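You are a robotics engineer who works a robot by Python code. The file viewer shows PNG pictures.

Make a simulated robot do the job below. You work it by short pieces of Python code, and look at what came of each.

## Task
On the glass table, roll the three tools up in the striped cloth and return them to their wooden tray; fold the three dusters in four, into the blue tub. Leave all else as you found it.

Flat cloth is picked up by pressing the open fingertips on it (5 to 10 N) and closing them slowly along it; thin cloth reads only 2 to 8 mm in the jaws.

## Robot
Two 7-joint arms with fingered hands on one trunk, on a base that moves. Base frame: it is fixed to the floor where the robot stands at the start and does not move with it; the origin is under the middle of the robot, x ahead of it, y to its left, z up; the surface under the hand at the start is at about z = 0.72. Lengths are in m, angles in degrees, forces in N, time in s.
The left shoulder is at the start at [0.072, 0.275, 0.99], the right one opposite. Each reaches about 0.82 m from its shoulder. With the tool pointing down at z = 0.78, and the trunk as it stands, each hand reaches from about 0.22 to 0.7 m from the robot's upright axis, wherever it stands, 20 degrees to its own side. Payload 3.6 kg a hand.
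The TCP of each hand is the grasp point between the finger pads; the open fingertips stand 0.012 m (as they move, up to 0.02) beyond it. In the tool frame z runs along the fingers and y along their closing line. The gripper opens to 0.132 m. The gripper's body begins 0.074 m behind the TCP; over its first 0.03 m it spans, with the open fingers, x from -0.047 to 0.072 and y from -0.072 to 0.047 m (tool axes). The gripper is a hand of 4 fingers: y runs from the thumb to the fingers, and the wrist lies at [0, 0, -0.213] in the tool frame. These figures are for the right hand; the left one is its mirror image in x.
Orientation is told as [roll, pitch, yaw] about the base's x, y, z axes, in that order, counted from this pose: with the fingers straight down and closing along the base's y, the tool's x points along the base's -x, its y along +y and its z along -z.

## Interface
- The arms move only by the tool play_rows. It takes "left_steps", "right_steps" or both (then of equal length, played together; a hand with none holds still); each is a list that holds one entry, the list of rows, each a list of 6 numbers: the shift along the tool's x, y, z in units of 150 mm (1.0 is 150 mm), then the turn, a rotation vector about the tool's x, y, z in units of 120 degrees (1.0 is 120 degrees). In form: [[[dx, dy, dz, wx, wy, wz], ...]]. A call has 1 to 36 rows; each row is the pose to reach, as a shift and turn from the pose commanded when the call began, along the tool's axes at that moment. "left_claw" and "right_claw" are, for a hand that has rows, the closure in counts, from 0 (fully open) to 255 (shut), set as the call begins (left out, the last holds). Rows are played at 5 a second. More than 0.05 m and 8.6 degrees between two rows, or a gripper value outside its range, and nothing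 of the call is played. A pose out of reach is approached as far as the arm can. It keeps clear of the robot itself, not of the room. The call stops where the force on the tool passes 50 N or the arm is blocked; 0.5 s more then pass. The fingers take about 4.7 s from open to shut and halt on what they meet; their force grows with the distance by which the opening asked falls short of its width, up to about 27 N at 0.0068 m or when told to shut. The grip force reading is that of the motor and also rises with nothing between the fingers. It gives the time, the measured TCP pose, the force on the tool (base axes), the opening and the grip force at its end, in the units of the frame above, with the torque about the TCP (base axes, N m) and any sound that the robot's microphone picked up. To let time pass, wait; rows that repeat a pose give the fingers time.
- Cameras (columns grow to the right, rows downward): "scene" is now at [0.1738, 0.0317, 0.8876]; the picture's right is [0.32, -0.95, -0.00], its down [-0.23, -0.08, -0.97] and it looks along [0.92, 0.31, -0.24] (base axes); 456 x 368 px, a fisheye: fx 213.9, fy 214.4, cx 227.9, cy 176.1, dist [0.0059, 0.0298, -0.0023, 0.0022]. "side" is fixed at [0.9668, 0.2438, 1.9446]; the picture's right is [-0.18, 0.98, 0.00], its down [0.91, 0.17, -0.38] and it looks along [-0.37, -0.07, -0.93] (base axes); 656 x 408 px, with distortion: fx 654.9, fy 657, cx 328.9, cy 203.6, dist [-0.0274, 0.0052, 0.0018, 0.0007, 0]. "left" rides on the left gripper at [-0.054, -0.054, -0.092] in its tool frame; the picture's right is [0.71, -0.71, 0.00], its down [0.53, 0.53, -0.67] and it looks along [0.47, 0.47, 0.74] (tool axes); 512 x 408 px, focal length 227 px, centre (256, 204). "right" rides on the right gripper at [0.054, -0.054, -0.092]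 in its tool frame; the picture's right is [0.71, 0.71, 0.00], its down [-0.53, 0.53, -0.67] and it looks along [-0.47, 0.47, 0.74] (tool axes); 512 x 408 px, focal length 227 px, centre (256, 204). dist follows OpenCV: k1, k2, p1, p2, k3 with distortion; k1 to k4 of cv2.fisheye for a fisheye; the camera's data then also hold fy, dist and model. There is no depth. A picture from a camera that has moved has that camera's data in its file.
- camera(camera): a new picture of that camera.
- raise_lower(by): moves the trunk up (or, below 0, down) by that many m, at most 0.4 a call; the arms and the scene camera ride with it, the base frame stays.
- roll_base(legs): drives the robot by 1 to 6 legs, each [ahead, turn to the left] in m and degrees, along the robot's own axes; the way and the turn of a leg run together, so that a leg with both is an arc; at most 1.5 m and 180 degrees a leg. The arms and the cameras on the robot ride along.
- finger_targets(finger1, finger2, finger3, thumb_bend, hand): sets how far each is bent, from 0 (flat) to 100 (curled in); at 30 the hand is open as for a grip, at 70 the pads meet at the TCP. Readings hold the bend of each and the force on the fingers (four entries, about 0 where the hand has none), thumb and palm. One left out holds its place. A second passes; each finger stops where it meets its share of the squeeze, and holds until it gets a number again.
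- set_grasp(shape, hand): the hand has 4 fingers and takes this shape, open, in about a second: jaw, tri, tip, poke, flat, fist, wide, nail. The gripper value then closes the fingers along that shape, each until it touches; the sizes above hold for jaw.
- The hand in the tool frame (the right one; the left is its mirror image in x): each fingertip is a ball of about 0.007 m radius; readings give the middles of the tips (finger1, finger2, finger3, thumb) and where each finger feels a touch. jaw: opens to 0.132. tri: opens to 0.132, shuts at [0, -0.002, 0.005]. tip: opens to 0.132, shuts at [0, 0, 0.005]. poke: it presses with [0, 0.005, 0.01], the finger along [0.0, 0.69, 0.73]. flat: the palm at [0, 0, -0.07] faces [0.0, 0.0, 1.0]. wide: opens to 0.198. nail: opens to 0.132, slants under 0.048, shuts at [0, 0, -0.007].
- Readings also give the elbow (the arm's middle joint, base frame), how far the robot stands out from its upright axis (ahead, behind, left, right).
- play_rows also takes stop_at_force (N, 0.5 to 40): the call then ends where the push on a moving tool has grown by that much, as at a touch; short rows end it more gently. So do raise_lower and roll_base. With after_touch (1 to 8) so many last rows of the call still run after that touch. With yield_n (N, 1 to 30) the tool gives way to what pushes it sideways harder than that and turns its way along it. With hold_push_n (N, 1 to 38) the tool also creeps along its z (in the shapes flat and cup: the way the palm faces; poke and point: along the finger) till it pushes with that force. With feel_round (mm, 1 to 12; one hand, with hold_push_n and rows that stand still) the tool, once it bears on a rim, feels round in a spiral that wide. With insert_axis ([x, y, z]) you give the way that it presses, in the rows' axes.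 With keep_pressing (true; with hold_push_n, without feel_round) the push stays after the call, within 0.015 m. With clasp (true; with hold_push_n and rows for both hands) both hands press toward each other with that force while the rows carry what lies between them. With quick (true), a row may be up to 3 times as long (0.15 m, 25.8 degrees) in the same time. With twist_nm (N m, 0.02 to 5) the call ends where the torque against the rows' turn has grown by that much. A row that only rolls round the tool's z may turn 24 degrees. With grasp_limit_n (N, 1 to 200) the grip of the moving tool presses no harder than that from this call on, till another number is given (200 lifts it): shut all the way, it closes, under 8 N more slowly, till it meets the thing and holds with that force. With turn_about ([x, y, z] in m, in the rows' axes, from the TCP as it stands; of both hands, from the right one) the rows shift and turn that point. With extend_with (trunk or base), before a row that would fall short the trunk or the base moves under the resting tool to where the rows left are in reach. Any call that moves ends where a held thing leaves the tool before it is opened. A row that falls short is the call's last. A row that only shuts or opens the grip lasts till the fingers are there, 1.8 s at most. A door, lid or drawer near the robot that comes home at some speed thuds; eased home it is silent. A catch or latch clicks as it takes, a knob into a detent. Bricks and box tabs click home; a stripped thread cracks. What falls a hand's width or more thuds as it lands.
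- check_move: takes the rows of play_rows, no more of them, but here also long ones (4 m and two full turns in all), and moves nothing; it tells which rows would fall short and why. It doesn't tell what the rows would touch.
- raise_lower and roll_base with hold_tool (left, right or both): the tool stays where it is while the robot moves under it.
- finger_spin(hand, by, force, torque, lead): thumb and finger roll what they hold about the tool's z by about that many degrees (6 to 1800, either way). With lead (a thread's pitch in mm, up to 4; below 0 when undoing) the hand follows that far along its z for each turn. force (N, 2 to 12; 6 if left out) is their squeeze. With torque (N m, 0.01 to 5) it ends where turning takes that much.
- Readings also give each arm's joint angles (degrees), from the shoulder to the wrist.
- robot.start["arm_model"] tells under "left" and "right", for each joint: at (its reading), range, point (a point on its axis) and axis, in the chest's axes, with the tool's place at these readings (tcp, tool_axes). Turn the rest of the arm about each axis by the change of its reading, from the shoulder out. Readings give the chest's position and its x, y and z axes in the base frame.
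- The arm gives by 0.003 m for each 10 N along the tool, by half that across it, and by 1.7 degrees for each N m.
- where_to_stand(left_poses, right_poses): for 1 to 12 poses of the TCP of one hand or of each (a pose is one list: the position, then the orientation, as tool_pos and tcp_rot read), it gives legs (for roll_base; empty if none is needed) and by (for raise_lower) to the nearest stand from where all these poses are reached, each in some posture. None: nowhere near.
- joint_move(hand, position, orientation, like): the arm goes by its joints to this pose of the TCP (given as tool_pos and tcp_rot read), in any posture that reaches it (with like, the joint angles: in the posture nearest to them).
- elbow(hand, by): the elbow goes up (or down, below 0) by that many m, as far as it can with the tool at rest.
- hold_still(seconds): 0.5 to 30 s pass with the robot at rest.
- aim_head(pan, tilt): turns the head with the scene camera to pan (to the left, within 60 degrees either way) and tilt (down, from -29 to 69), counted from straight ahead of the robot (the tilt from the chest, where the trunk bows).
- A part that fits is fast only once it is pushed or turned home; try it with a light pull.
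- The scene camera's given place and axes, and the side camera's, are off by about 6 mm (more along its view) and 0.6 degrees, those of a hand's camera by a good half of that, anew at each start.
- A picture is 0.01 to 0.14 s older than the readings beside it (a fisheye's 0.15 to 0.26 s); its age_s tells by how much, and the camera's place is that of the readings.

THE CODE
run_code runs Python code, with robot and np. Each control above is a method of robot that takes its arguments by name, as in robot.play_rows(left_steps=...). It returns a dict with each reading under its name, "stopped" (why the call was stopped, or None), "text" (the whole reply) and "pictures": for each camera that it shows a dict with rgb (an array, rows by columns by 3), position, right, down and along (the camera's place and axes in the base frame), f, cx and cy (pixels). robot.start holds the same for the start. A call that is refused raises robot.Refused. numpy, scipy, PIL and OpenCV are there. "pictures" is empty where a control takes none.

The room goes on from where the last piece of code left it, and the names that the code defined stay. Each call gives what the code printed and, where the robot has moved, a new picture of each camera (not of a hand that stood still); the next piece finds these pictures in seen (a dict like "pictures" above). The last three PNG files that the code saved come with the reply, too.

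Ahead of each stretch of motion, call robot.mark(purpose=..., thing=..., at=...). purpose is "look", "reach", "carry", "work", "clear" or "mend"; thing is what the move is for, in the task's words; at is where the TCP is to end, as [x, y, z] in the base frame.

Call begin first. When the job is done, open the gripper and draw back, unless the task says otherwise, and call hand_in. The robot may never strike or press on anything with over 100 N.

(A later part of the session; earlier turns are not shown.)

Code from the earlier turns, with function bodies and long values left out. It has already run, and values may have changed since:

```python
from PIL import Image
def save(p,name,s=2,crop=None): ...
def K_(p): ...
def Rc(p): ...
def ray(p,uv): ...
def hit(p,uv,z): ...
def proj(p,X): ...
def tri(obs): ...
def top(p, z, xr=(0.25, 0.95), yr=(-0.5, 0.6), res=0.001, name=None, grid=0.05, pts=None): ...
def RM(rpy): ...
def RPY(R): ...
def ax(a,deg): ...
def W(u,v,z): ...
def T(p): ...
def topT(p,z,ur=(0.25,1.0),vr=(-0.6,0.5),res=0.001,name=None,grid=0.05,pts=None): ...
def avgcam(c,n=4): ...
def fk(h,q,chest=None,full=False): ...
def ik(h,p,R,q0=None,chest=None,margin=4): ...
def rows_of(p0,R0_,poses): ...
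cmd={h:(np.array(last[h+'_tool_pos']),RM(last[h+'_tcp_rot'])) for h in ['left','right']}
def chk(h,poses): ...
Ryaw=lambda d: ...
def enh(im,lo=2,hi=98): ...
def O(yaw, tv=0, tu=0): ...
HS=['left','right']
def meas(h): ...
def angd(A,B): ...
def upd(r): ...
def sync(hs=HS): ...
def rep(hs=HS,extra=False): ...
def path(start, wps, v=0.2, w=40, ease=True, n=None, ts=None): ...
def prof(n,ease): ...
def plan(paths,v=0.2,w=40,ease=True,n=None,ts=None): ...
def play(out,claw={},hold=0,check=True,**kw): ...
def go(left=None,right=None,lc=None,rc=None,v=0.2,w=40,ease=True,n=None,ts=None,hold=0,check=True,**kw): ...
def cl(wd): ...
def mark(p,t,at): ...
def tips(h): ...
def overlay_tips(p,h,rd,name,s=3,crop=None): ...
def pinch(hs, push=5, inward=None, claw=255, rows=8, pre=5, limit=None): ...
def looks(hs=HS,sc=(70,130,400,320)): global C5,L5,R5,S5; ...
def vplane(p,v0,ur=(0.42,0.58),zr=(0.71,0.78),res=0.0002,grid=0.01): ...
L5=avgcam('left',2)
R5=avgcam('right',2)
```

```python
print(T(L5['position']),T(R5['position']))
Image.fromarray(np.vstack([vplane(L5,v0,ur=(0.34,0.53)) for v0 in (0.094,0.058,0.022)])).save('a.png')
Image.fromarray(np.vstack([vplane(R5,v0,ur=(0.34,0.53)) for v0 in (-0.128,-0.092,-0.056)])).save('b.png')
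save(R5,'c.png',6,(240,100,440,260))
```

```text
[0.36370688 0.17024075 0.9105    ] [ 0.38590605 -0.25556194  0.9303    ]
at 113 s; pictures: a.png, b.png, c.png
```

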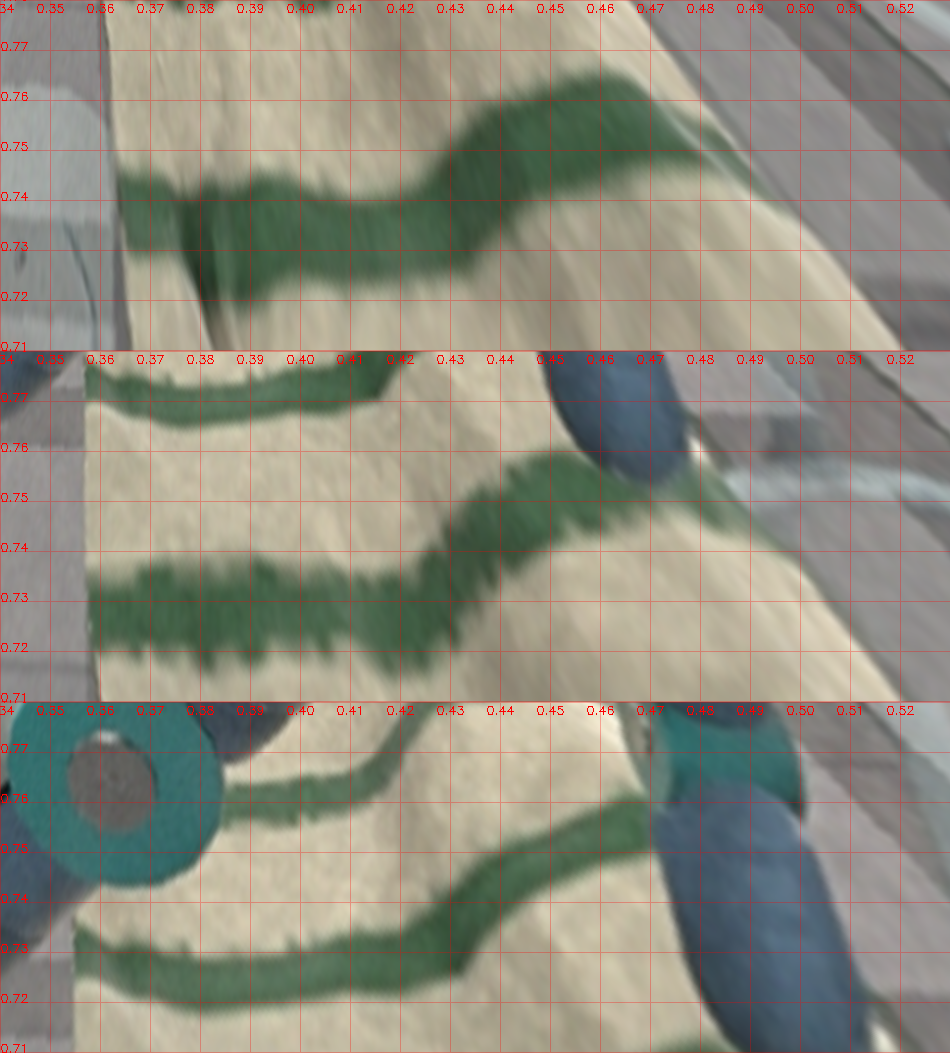

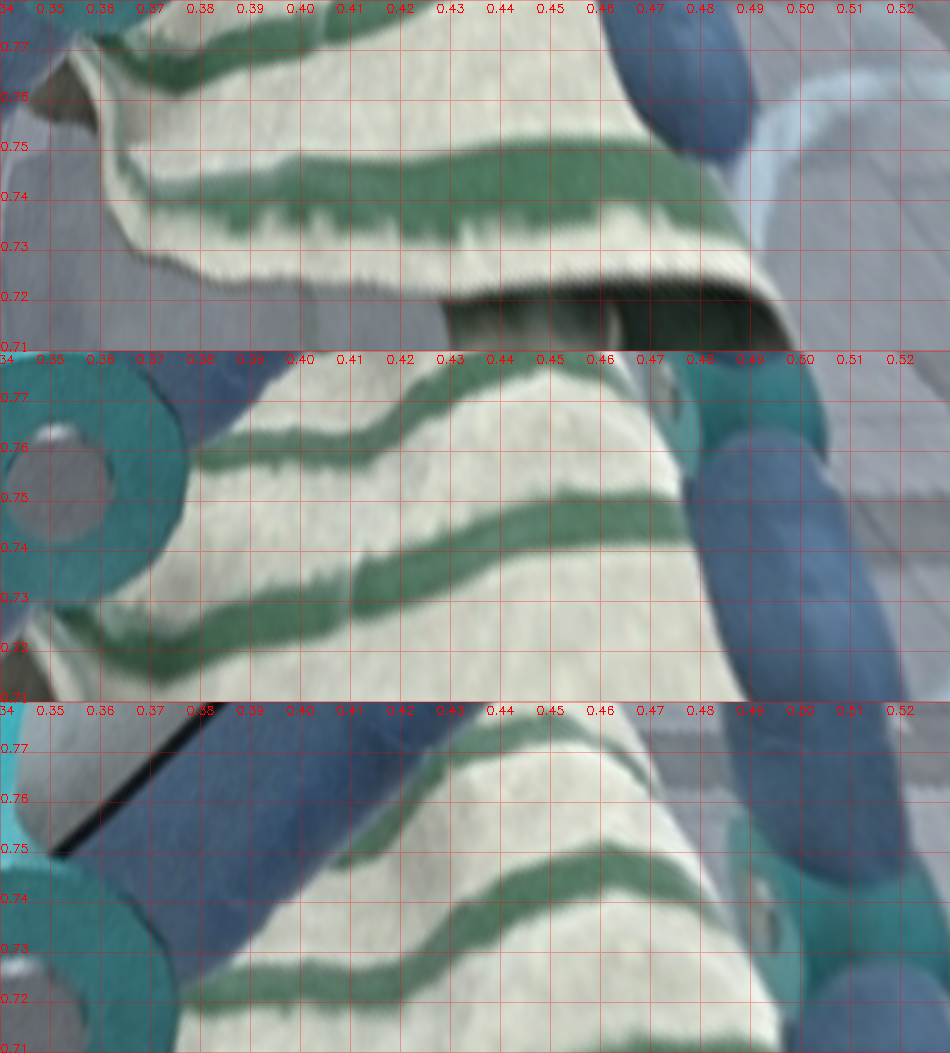

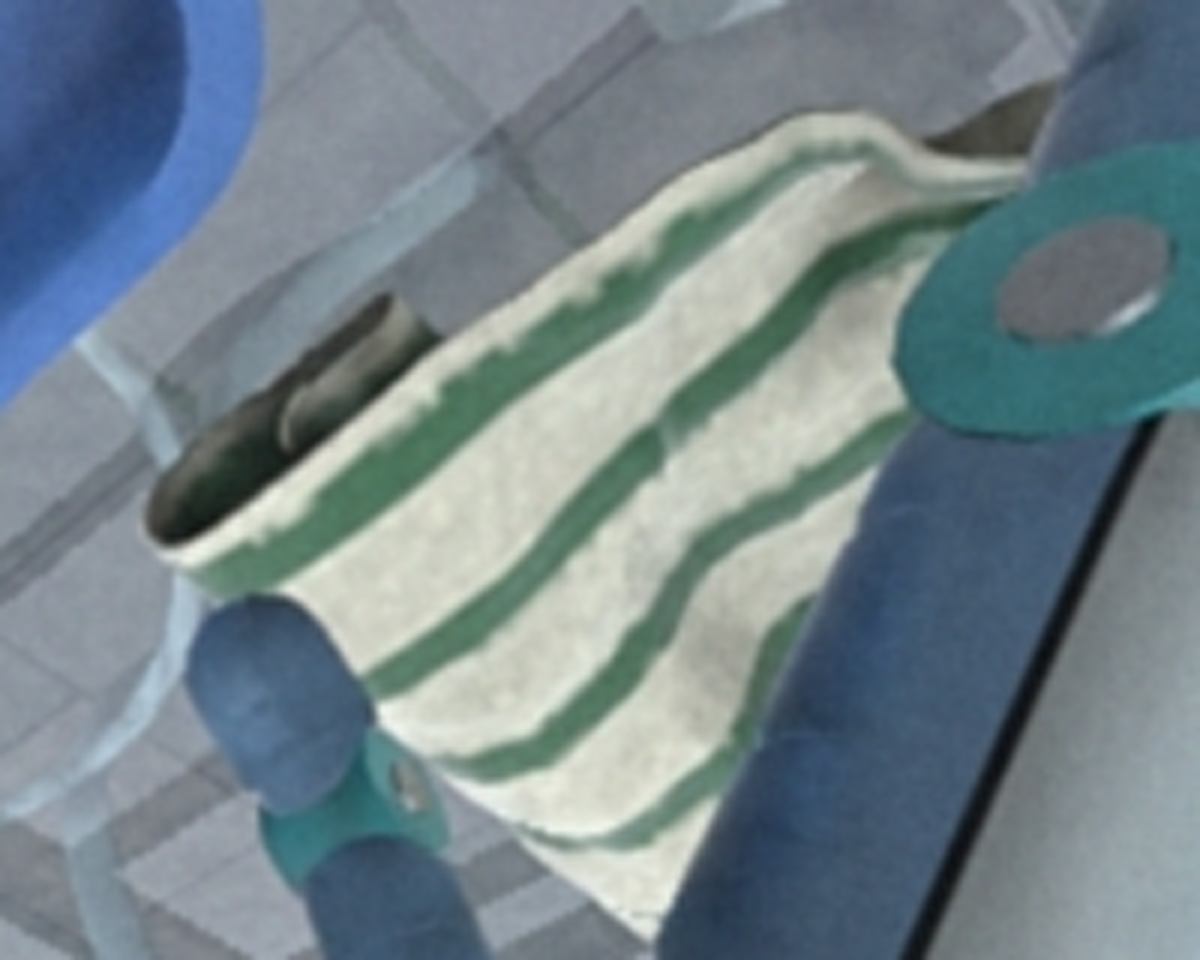

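```python
mark('reach','roll of tools',W(0.464,0.016,0.739))
upd(robot.set_grasp(shape='jaw',hand='left'))
go(left=[(W(0.452,0.05,0.815),O(-145)),(W(0.465,0.016,0.785),O(-135)),(W(0.465,0.016,0.755),O(-135))],lc=0,v=0.1,w=30); rep(['left'],True); print(tips('left'))
looks(['left'],sc=(30,140,430,330))
```

```text
t 116.4 stopped None
  left uvz [0.4648 0.0164 0.7528] rot [-0.1, -0.3, -124.5] F [0.2 0.2 0.3] w 0.1318 gf 0.0 ff [0.1, 0.1, 0.1, 0.0, 0.1, 0.0]
    tips [[-0.0672, 0.0, 0.0082], [0.0005, 0.0722, 0.0047], [0.0731, -0.0006, 0.0055], [0.0, -0.0728, 0.005]] bend [31.0, 30.0, 30.0, 30.0] q [88.1, 30.6, -70.8, 113.2, 85.3, -92.2, 54.5]
[[ 0.41731571 -0.03125474  0.74495198]
 [ 0.51626142 -0.03425644  0.74797144]
 [ 0.51593645  0.06855419  0.74691838]
 [ 0.41319882  0.06774081  0.74792713]]
at 116 s; pictures: scene, left, side, a.png, b.png, c.png
```

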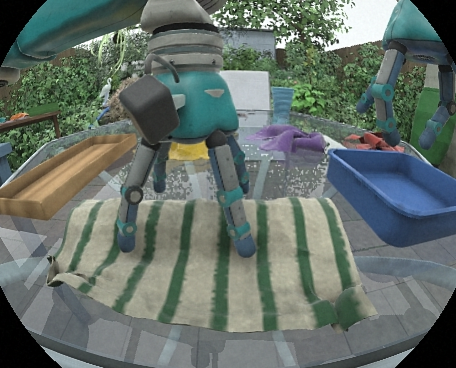

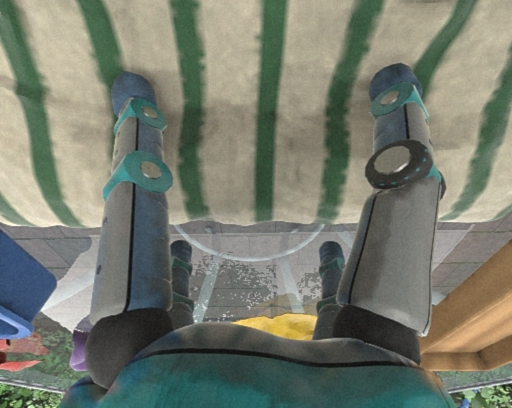

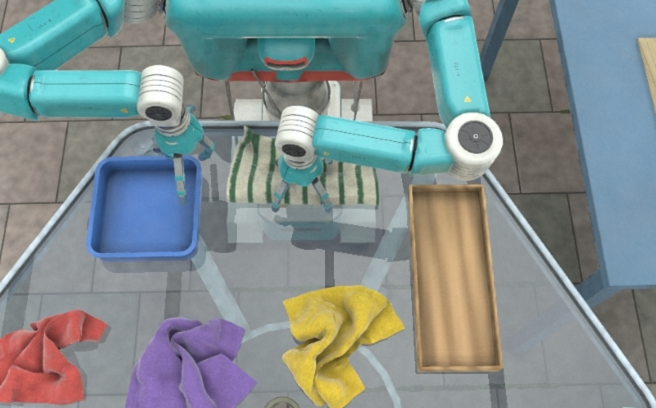

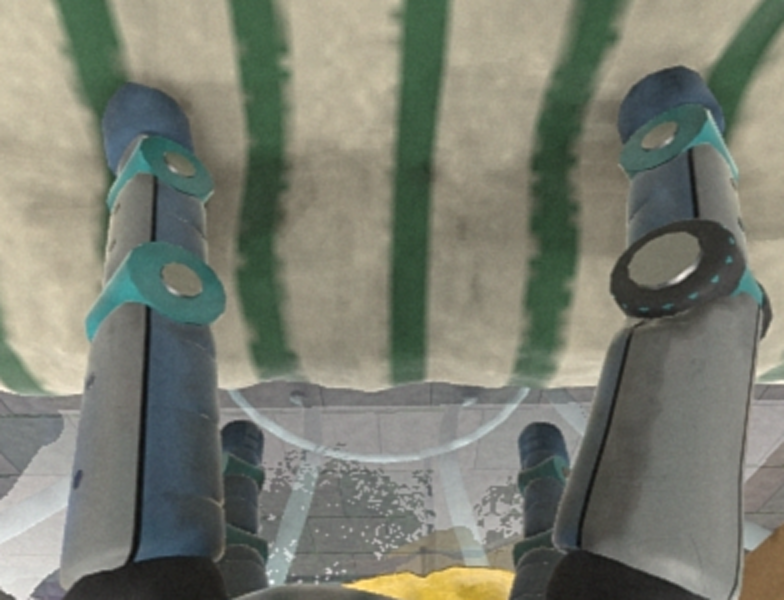

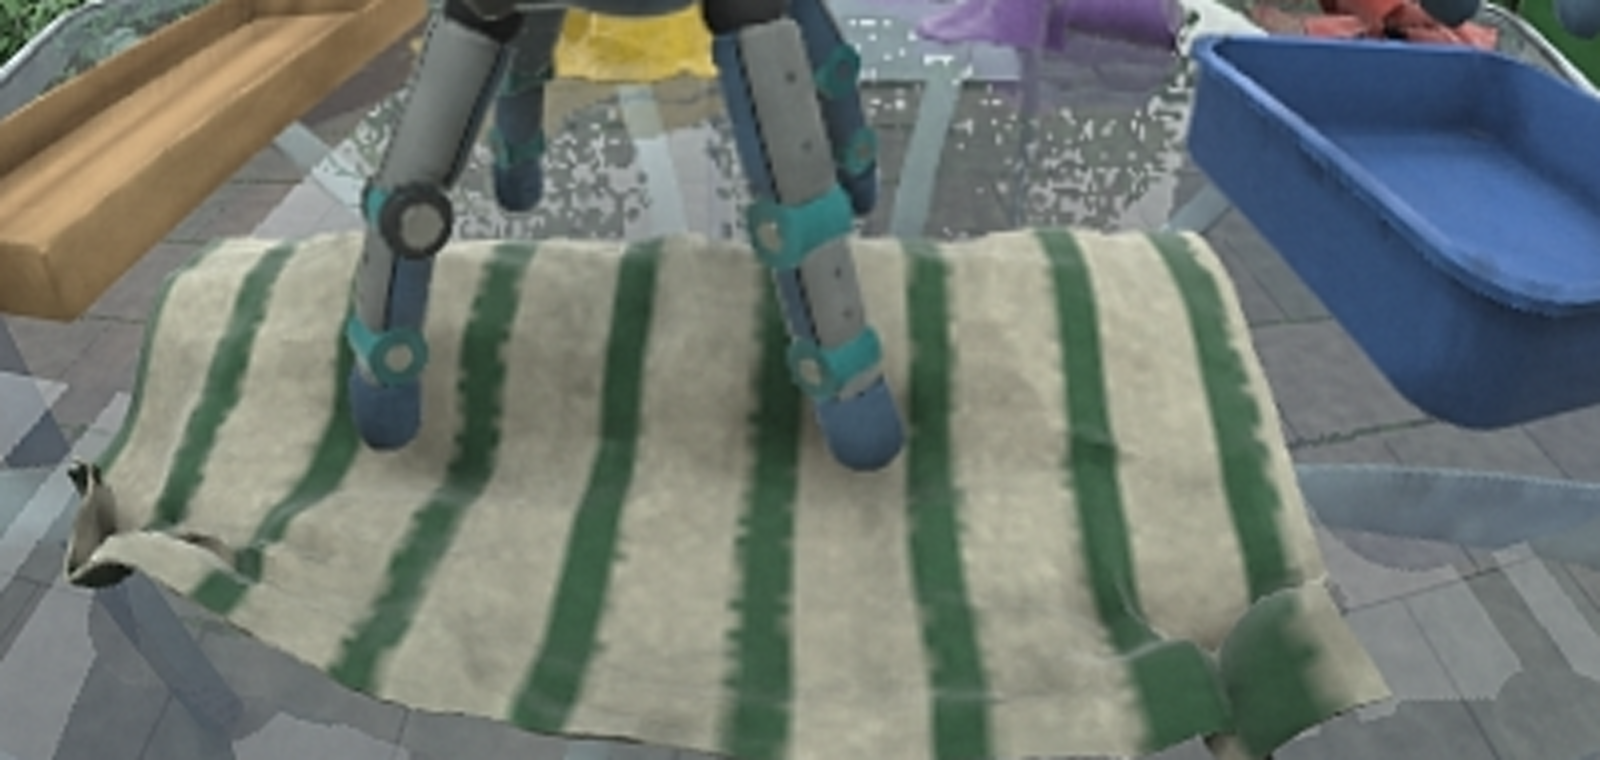

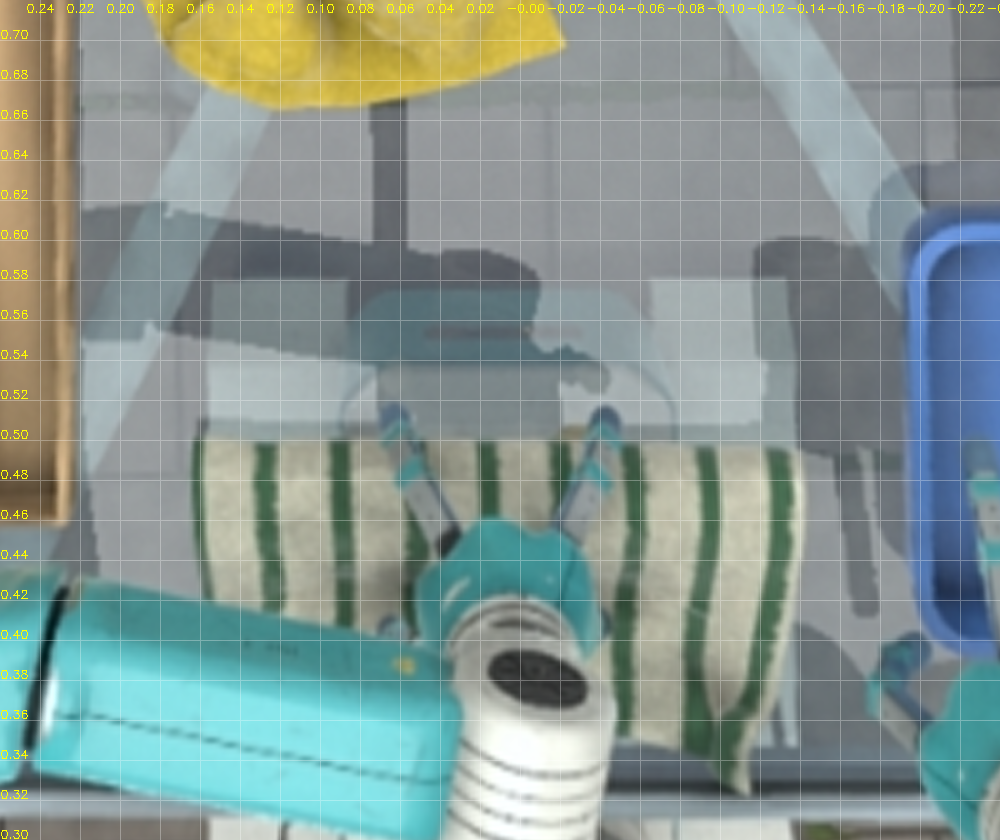

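```python
pg=W(0.464,0.016,0.7395)
out=plan({'left':[(pg,O(-135))]},n=3)
play(out,hold=0)
play({'left':[cmd['left']]*17},{'left':cl(0.025)},grasp_limit_n=14); rep(['left'],True); print(tips('left'))
looks(['left'],sc=(30,140,430,330))
```

```text
t 122.7 stopped None
  left uvz [0.4641 0.016  0.7395] rot [-0.1, -0.3, -124.6] F [0.1 0.1 4.8] w 0.0608 gf 13.7 ff [2.4, 6.6, 6.4, 0.0, 12.3, 0.0]
    tips [[-0.0392, -0.0004, 0.0055], [0.0, 0.0332, 0.0054], [0.0312, 0.0006, 0.0052], [-0.0001, -0.0402, 0.0042]] bend [50.0, 54.0, 55.0, 50.0] q [86.8, 30.2, -72.0, 113.0, 83.5, -91.3, 54.4]
[[ 0.43608148 -0.01146706  0.73420603]
 [ 0.48755871 -0.00750758  0.73404214]
 [ 0.48656969  0.0376062   0.73413567]
 [ 0.43559284  0.04432671  0.73537075]]
at 128 s; pictures: scene, left, side, a.png, b.png, c.png
```

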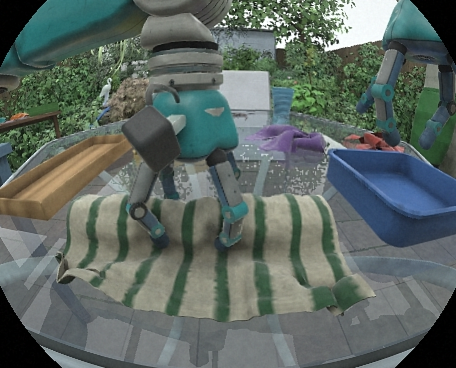

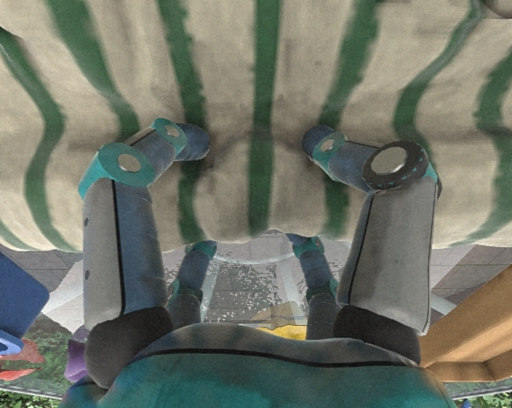

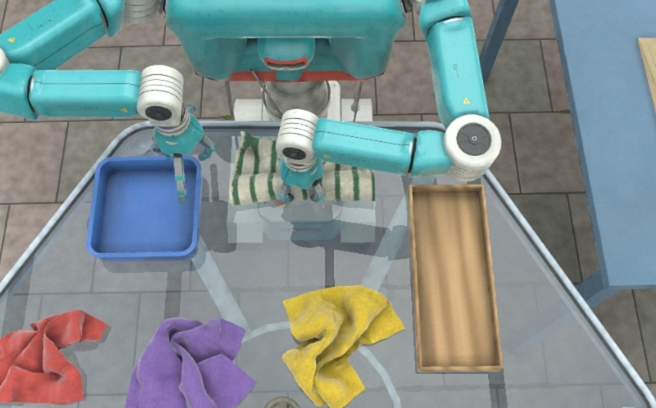

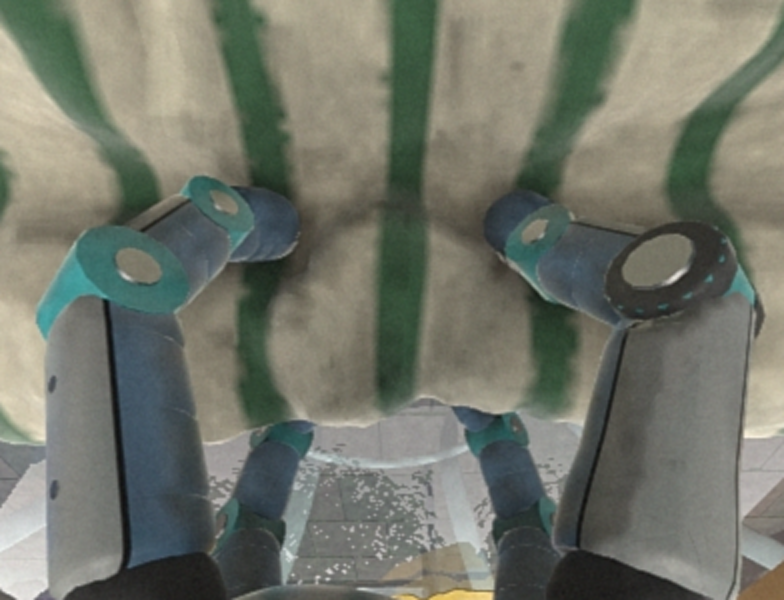

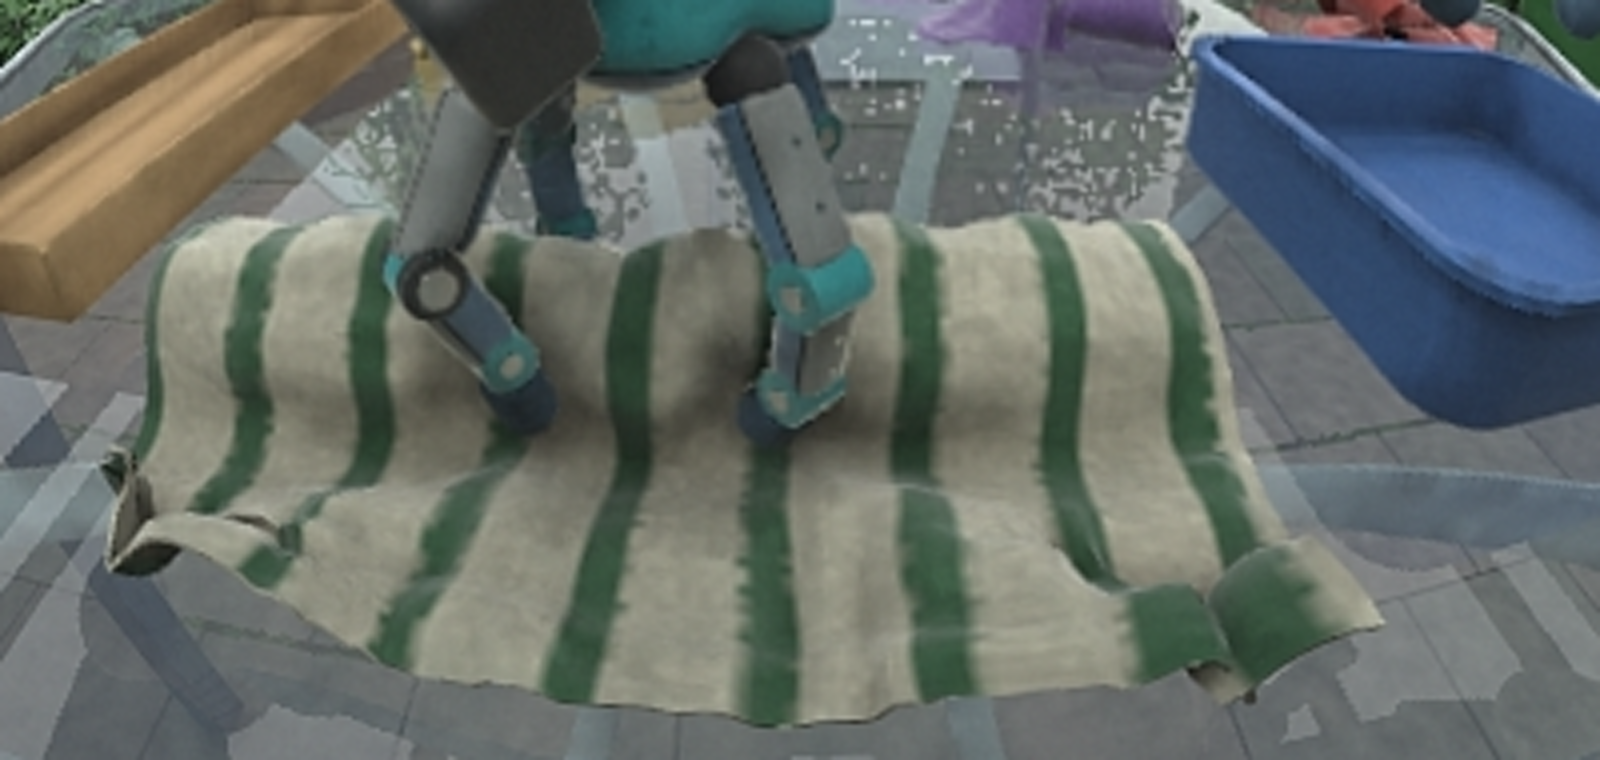

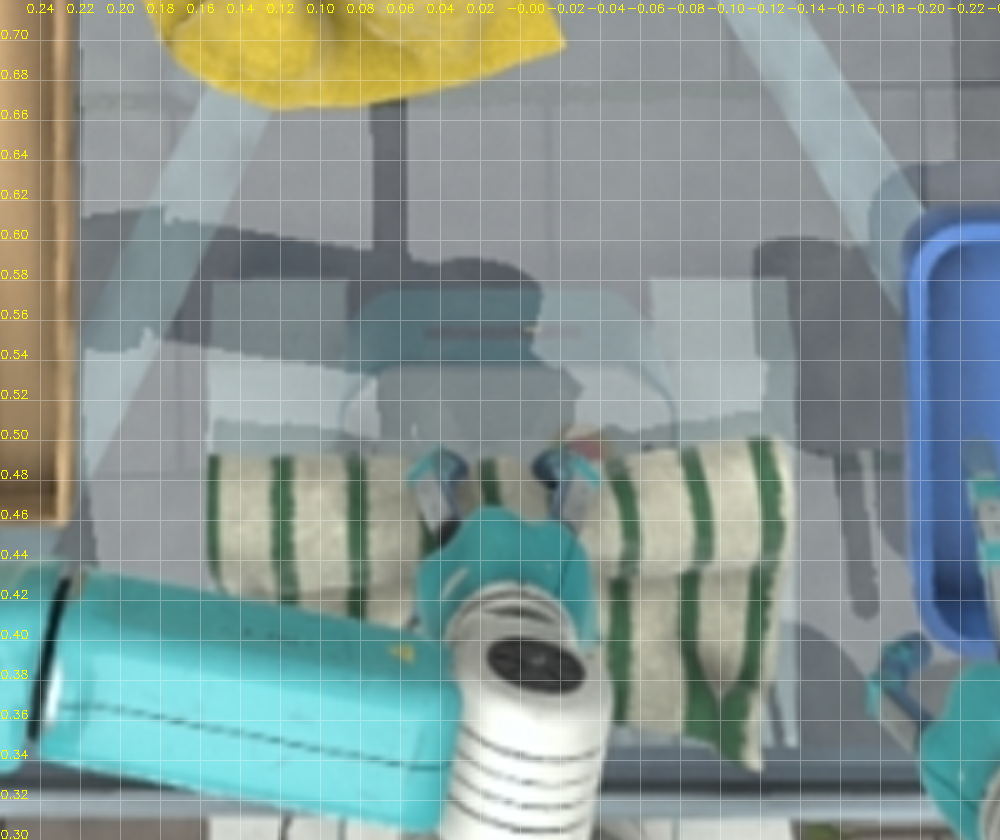

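```python
mark('carry','roll of tools',W(0.50,0.016,0.84))
go(left=[(W(0.464,0.016,0.752),O(-135)),(W(0.475,0.016,0.79),O(-135)),(W(0.51,0.03,0.84),O(-133,5))],ts=[0.8,0.8,1.0]); rep(['left'],True); print(tips('left'))
looks(HS,sc=(30,60,430,300))
```

```text
t 131.5 stopped None
  left uvz [0.5101 0.0303 0.8378] rot [-3.7, -3.6, -122.7] F [-0.1  0.1 -0.9] w 0.057 gf 14.0 ff [18.0, 15.8, 16.4, 0.0, 11.6, 0.0]
    tips [[-0.0367, 0.0001, 0.0058], [0.0, 0.0295, 0.0052], [0.0281, -0.0003, 0.0058], [0.0002, -0.0372, 0.0046]] bend [52.0, 56.0, 57.0, 51.0] q [94.3, 33.9, -62.5, 101.4, 98.4, -99.9, 44.6]
[[0.48457776 0.00350158 0.83432148]
 [0.53099901 0.0101133  0.83072113]
 [0.52847618 0.05099666 0.83027842]
 [0.48277371 0.05593674 0.83560195]]
at 133 s; pictures: scene, left, side, a.png, b.png, c.png
```

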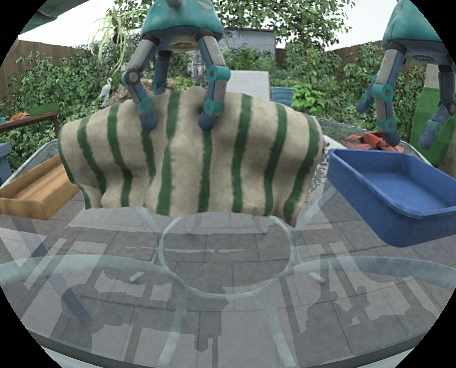

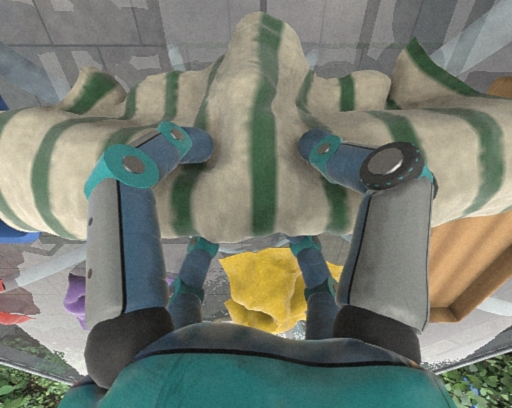

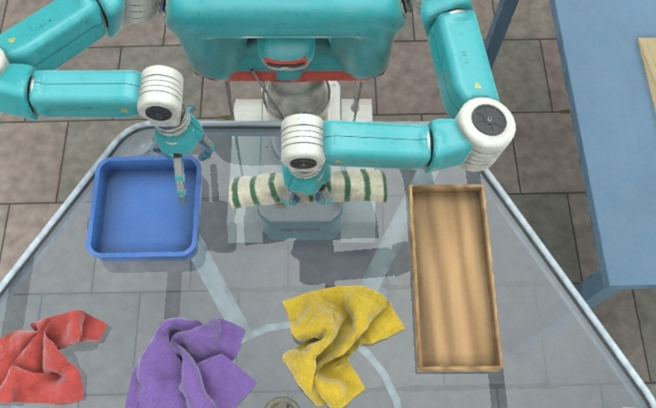

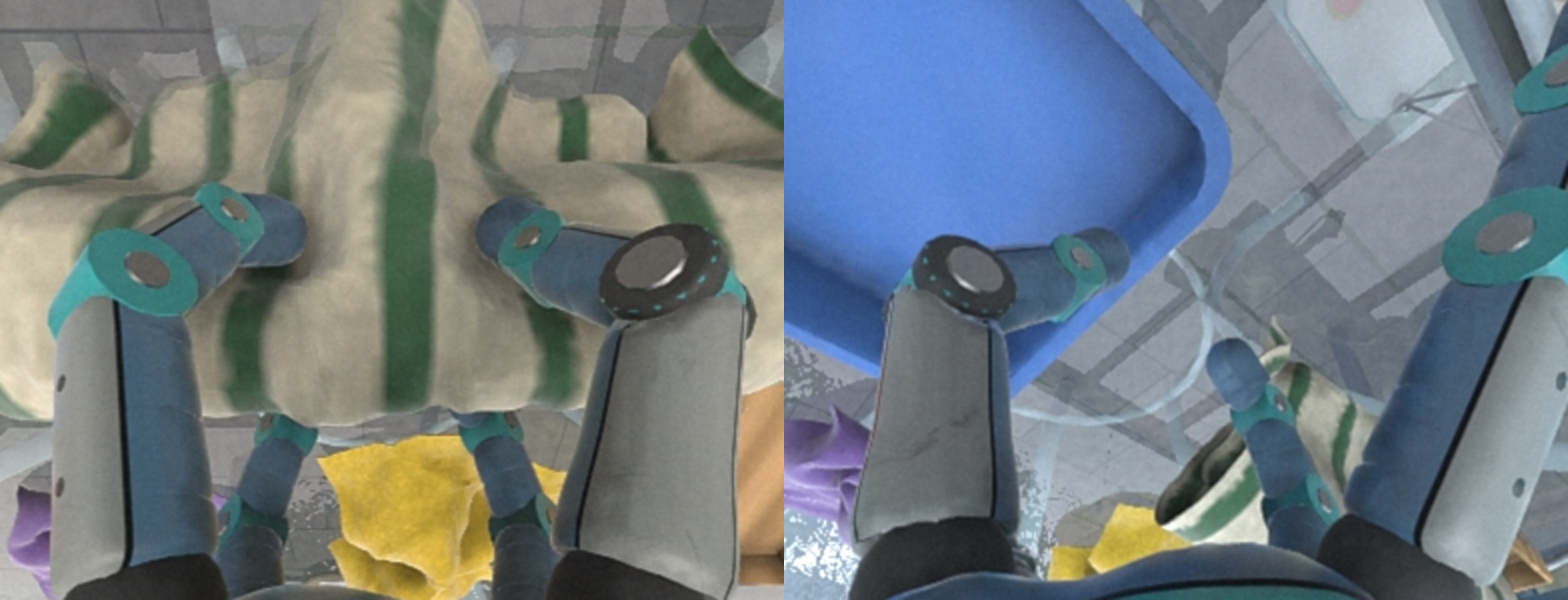

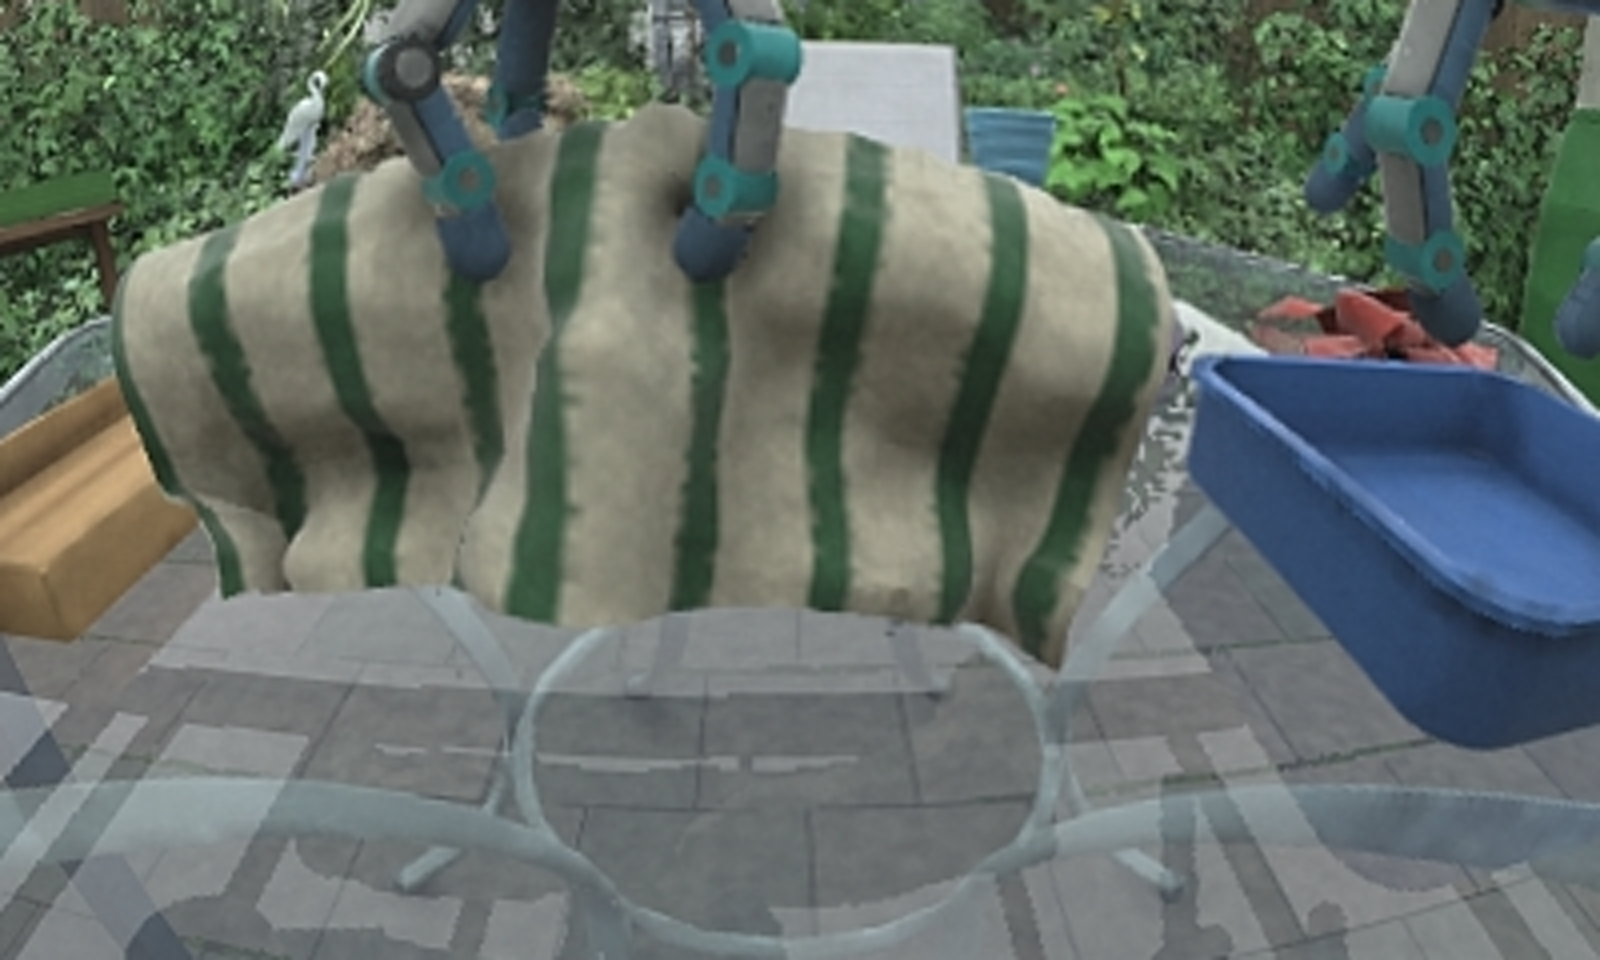

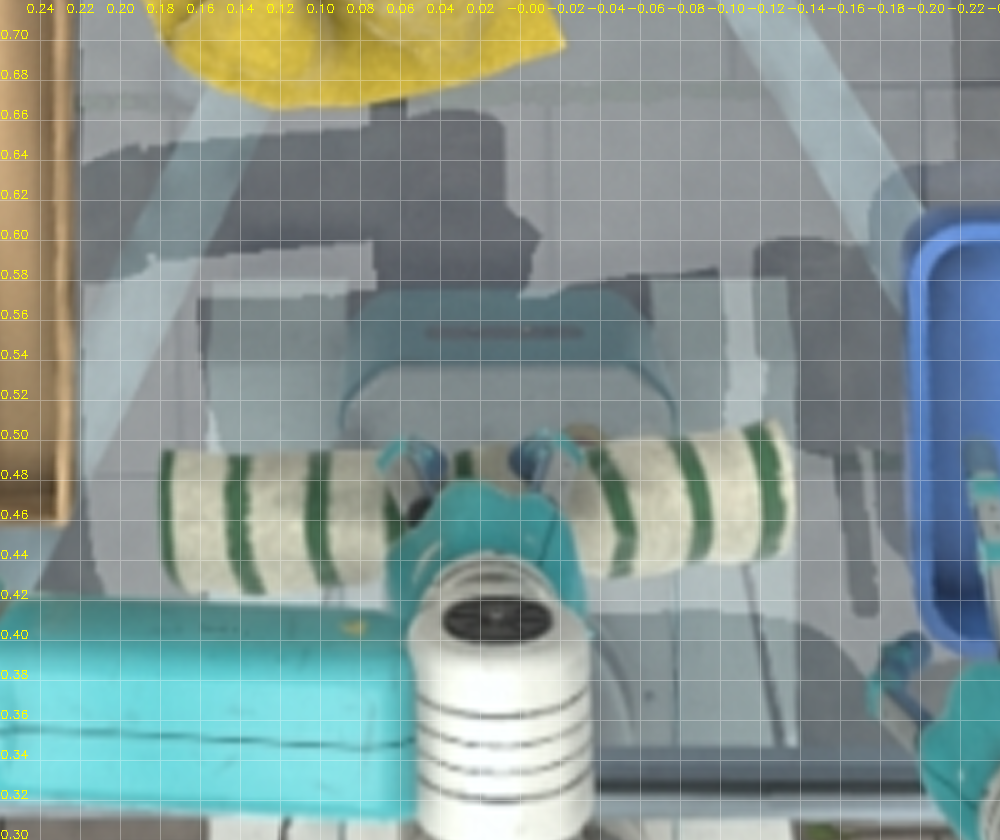

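```python
mark('carry','roll of tools',W(0.646,0.31,0.75))
go(left=[(W(0.565,0.12,0.868),O(-165,0,3)),(W(0.630,0.235,0.862),O(-210,0,18)),(W(0.646,0.268,0.822),O(-225,0,28))],v=0.1,w=25); rep(['left'],True); print(tips('left'))
L5=avgcam('left',2);C5=avgcam('scene',3);S5=avgcam('side',3)
save(C5,'b.png',6,(0,60,220,240)); topT(S5,0.75,ur=(0.42,0.88),vr=(0.1,0.45),res=0.0005,name='c.png',grid=0.02); save(L5,'a.png',2)
```

```text
t 137.2 stopped None
  left uvz [0.6466 0.2687 0.8196] rot [20.6, 19.3, 149.1] F [ 0.2 -0.1 -0.7] w 0.0567 gf 14.0 ff [17.9, 15.3, 16.1, 0.0, 13.2, 0.0]
    tips [[-0.0367, 0.0001, 0.0058], [0.0, 0.0295, 0.0052], [0.0281, -0.0003, 0.0058], [0.0002, -0.0372, 0.0046]] bend [52.0, 56.0, 57.0, 51.0] q [67.6, 64.0, -41.9, 84.0, 105.1, -88.0, -101.7]
[[0.62053483 0.28876648 0.8023793 ]
 [0.62582478 0.24776836 0.82480206]
 [0.66676294 0.24865249 0.8236638 ]
 [0.67300093 0.28971092 0.80324927]]
at 138 s; pictures: scene, left, side, b.png, c.png, a.png
```

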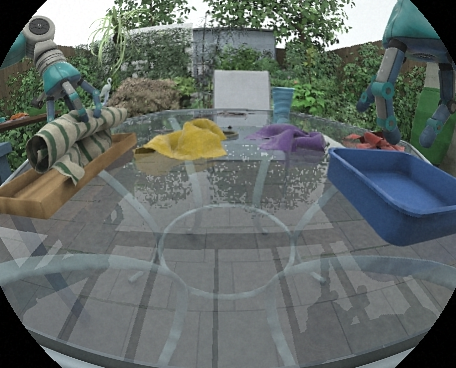

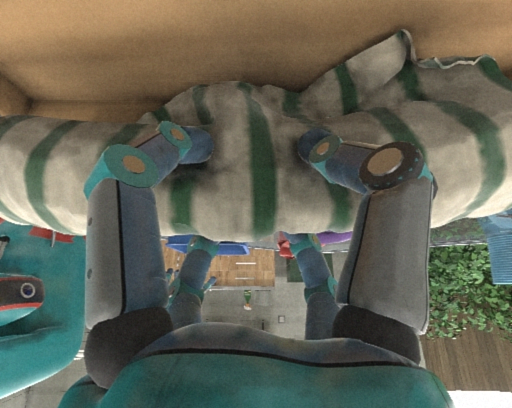

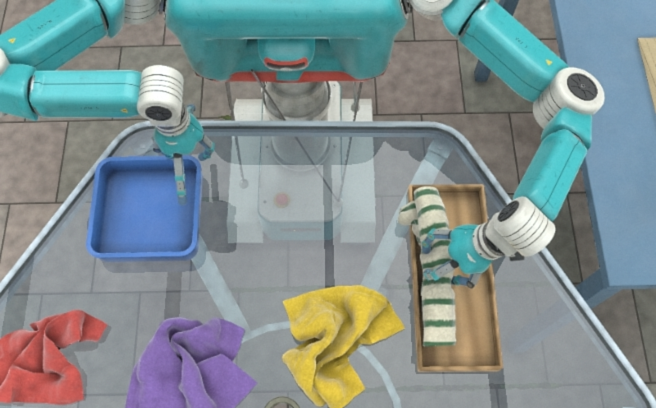

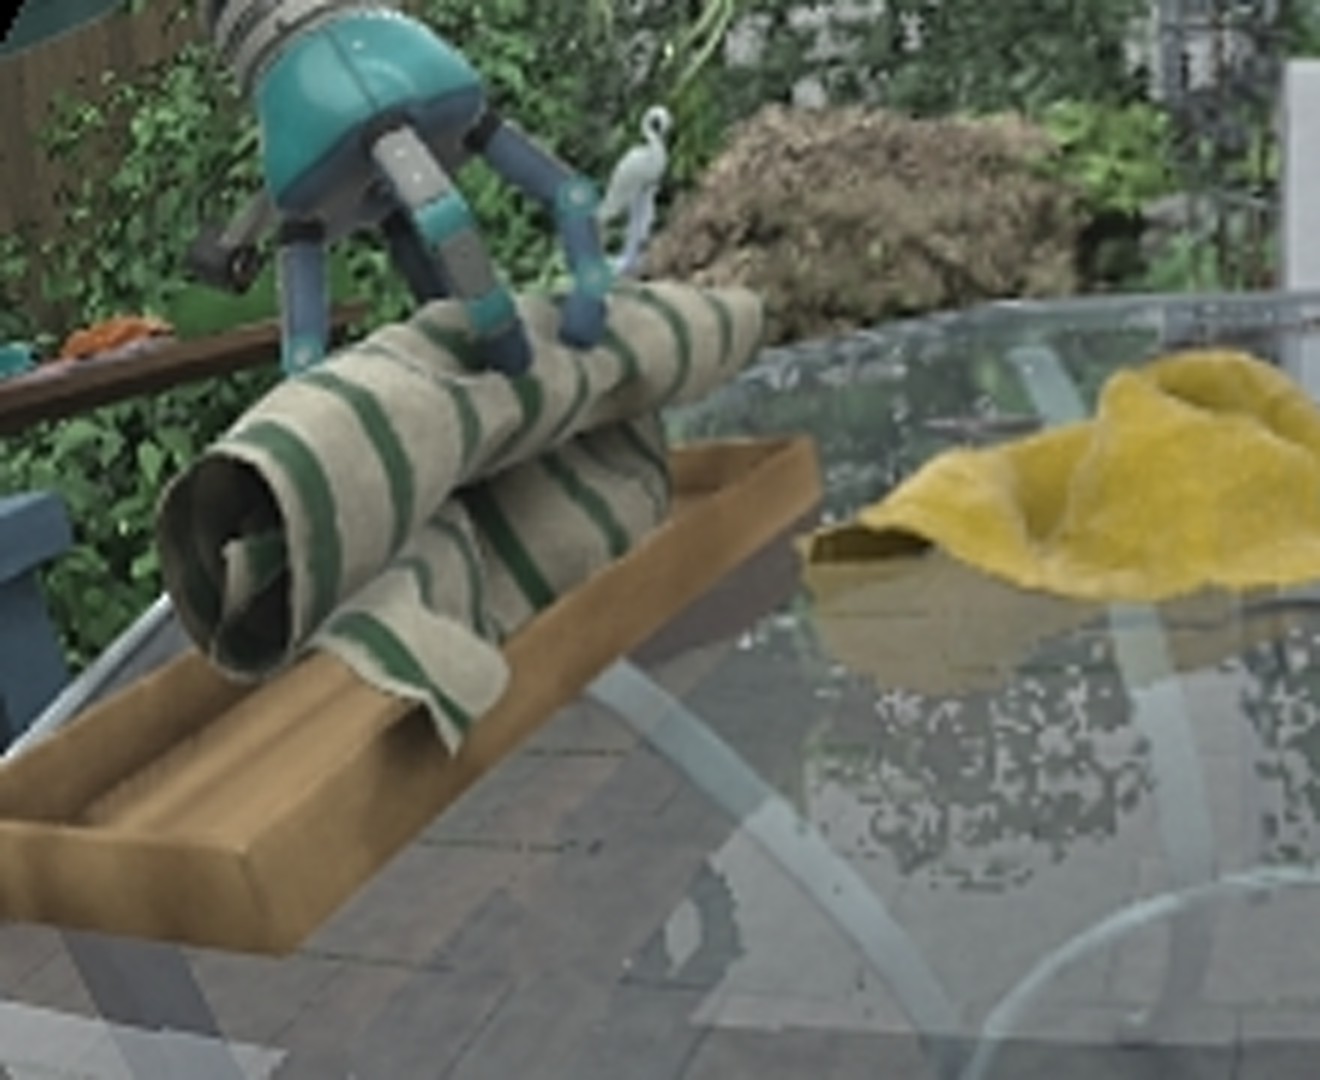

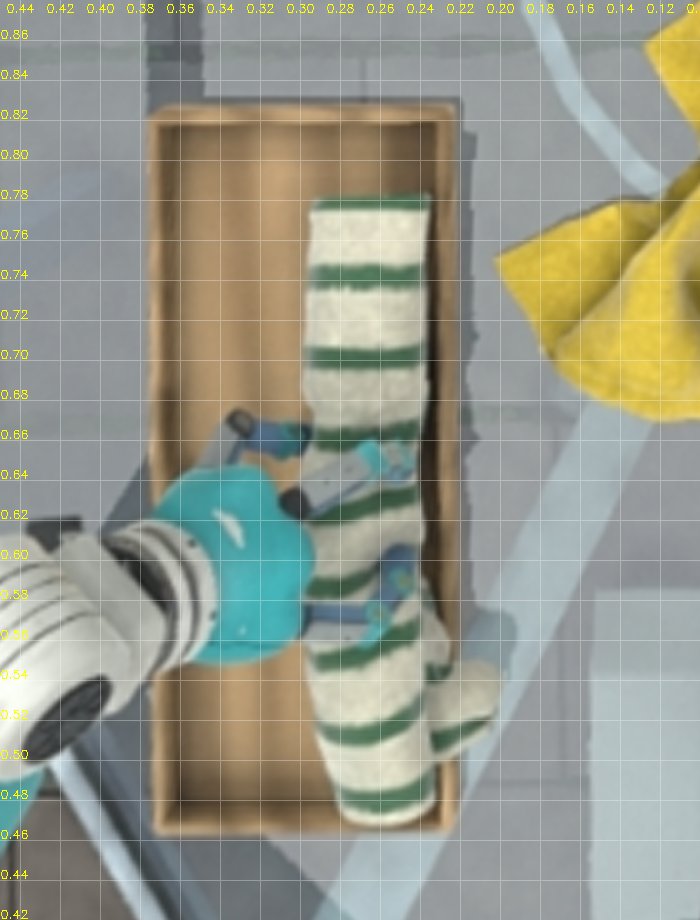

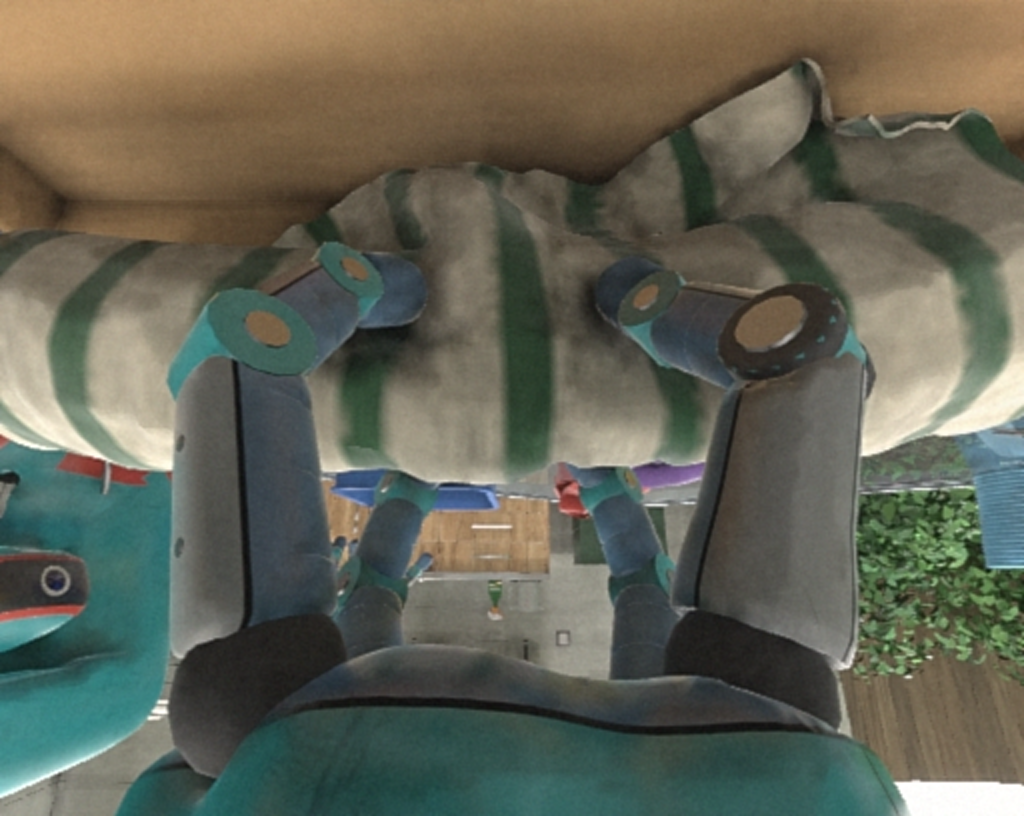

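```python
go(left=[(W(0.647,0.292,0.802),O(-225,0,25)),(W(0.648,0.314,0.782),O(-225,0,16)),(W(0.648,0.325,0.768),O(-225,0,3))],v=0.045,w=20); rep(['left']); print(tips('left'))
L5=avgcam('left',2);C5=avgcam('scene',3);S5=avgcam('side',3)
save(C5,'b.png',6,(0,80,200,240)); topT(S5,0.75,ur=(0.42,0.88),vr=(0.1,0.45),res=0.0005,name='c.png',grid=0.02); save(L5,'a.png',2)
```

```text
t 140.2 stopped None
  left uvz [0.6476 0.3256 0.766 ] rot [2.2, 1.9, 145.6] F [ 0.1 -0.  -0.6] w 0.0567 gf 13.9 ff [17.7, 15.6, 16.2, 0.0, 13.0, 0.1]
[[0.62150603 0.35112293 0.7589945 ]
 [0.62680755 0.30448779 0.76193851]
 [0.66774294 0.305771   0.76112761]
 [0.67397621 0.35161096 0.75998531]]
at 140 s; pictures: scene, left, side, b.png, c.png, a.png
```

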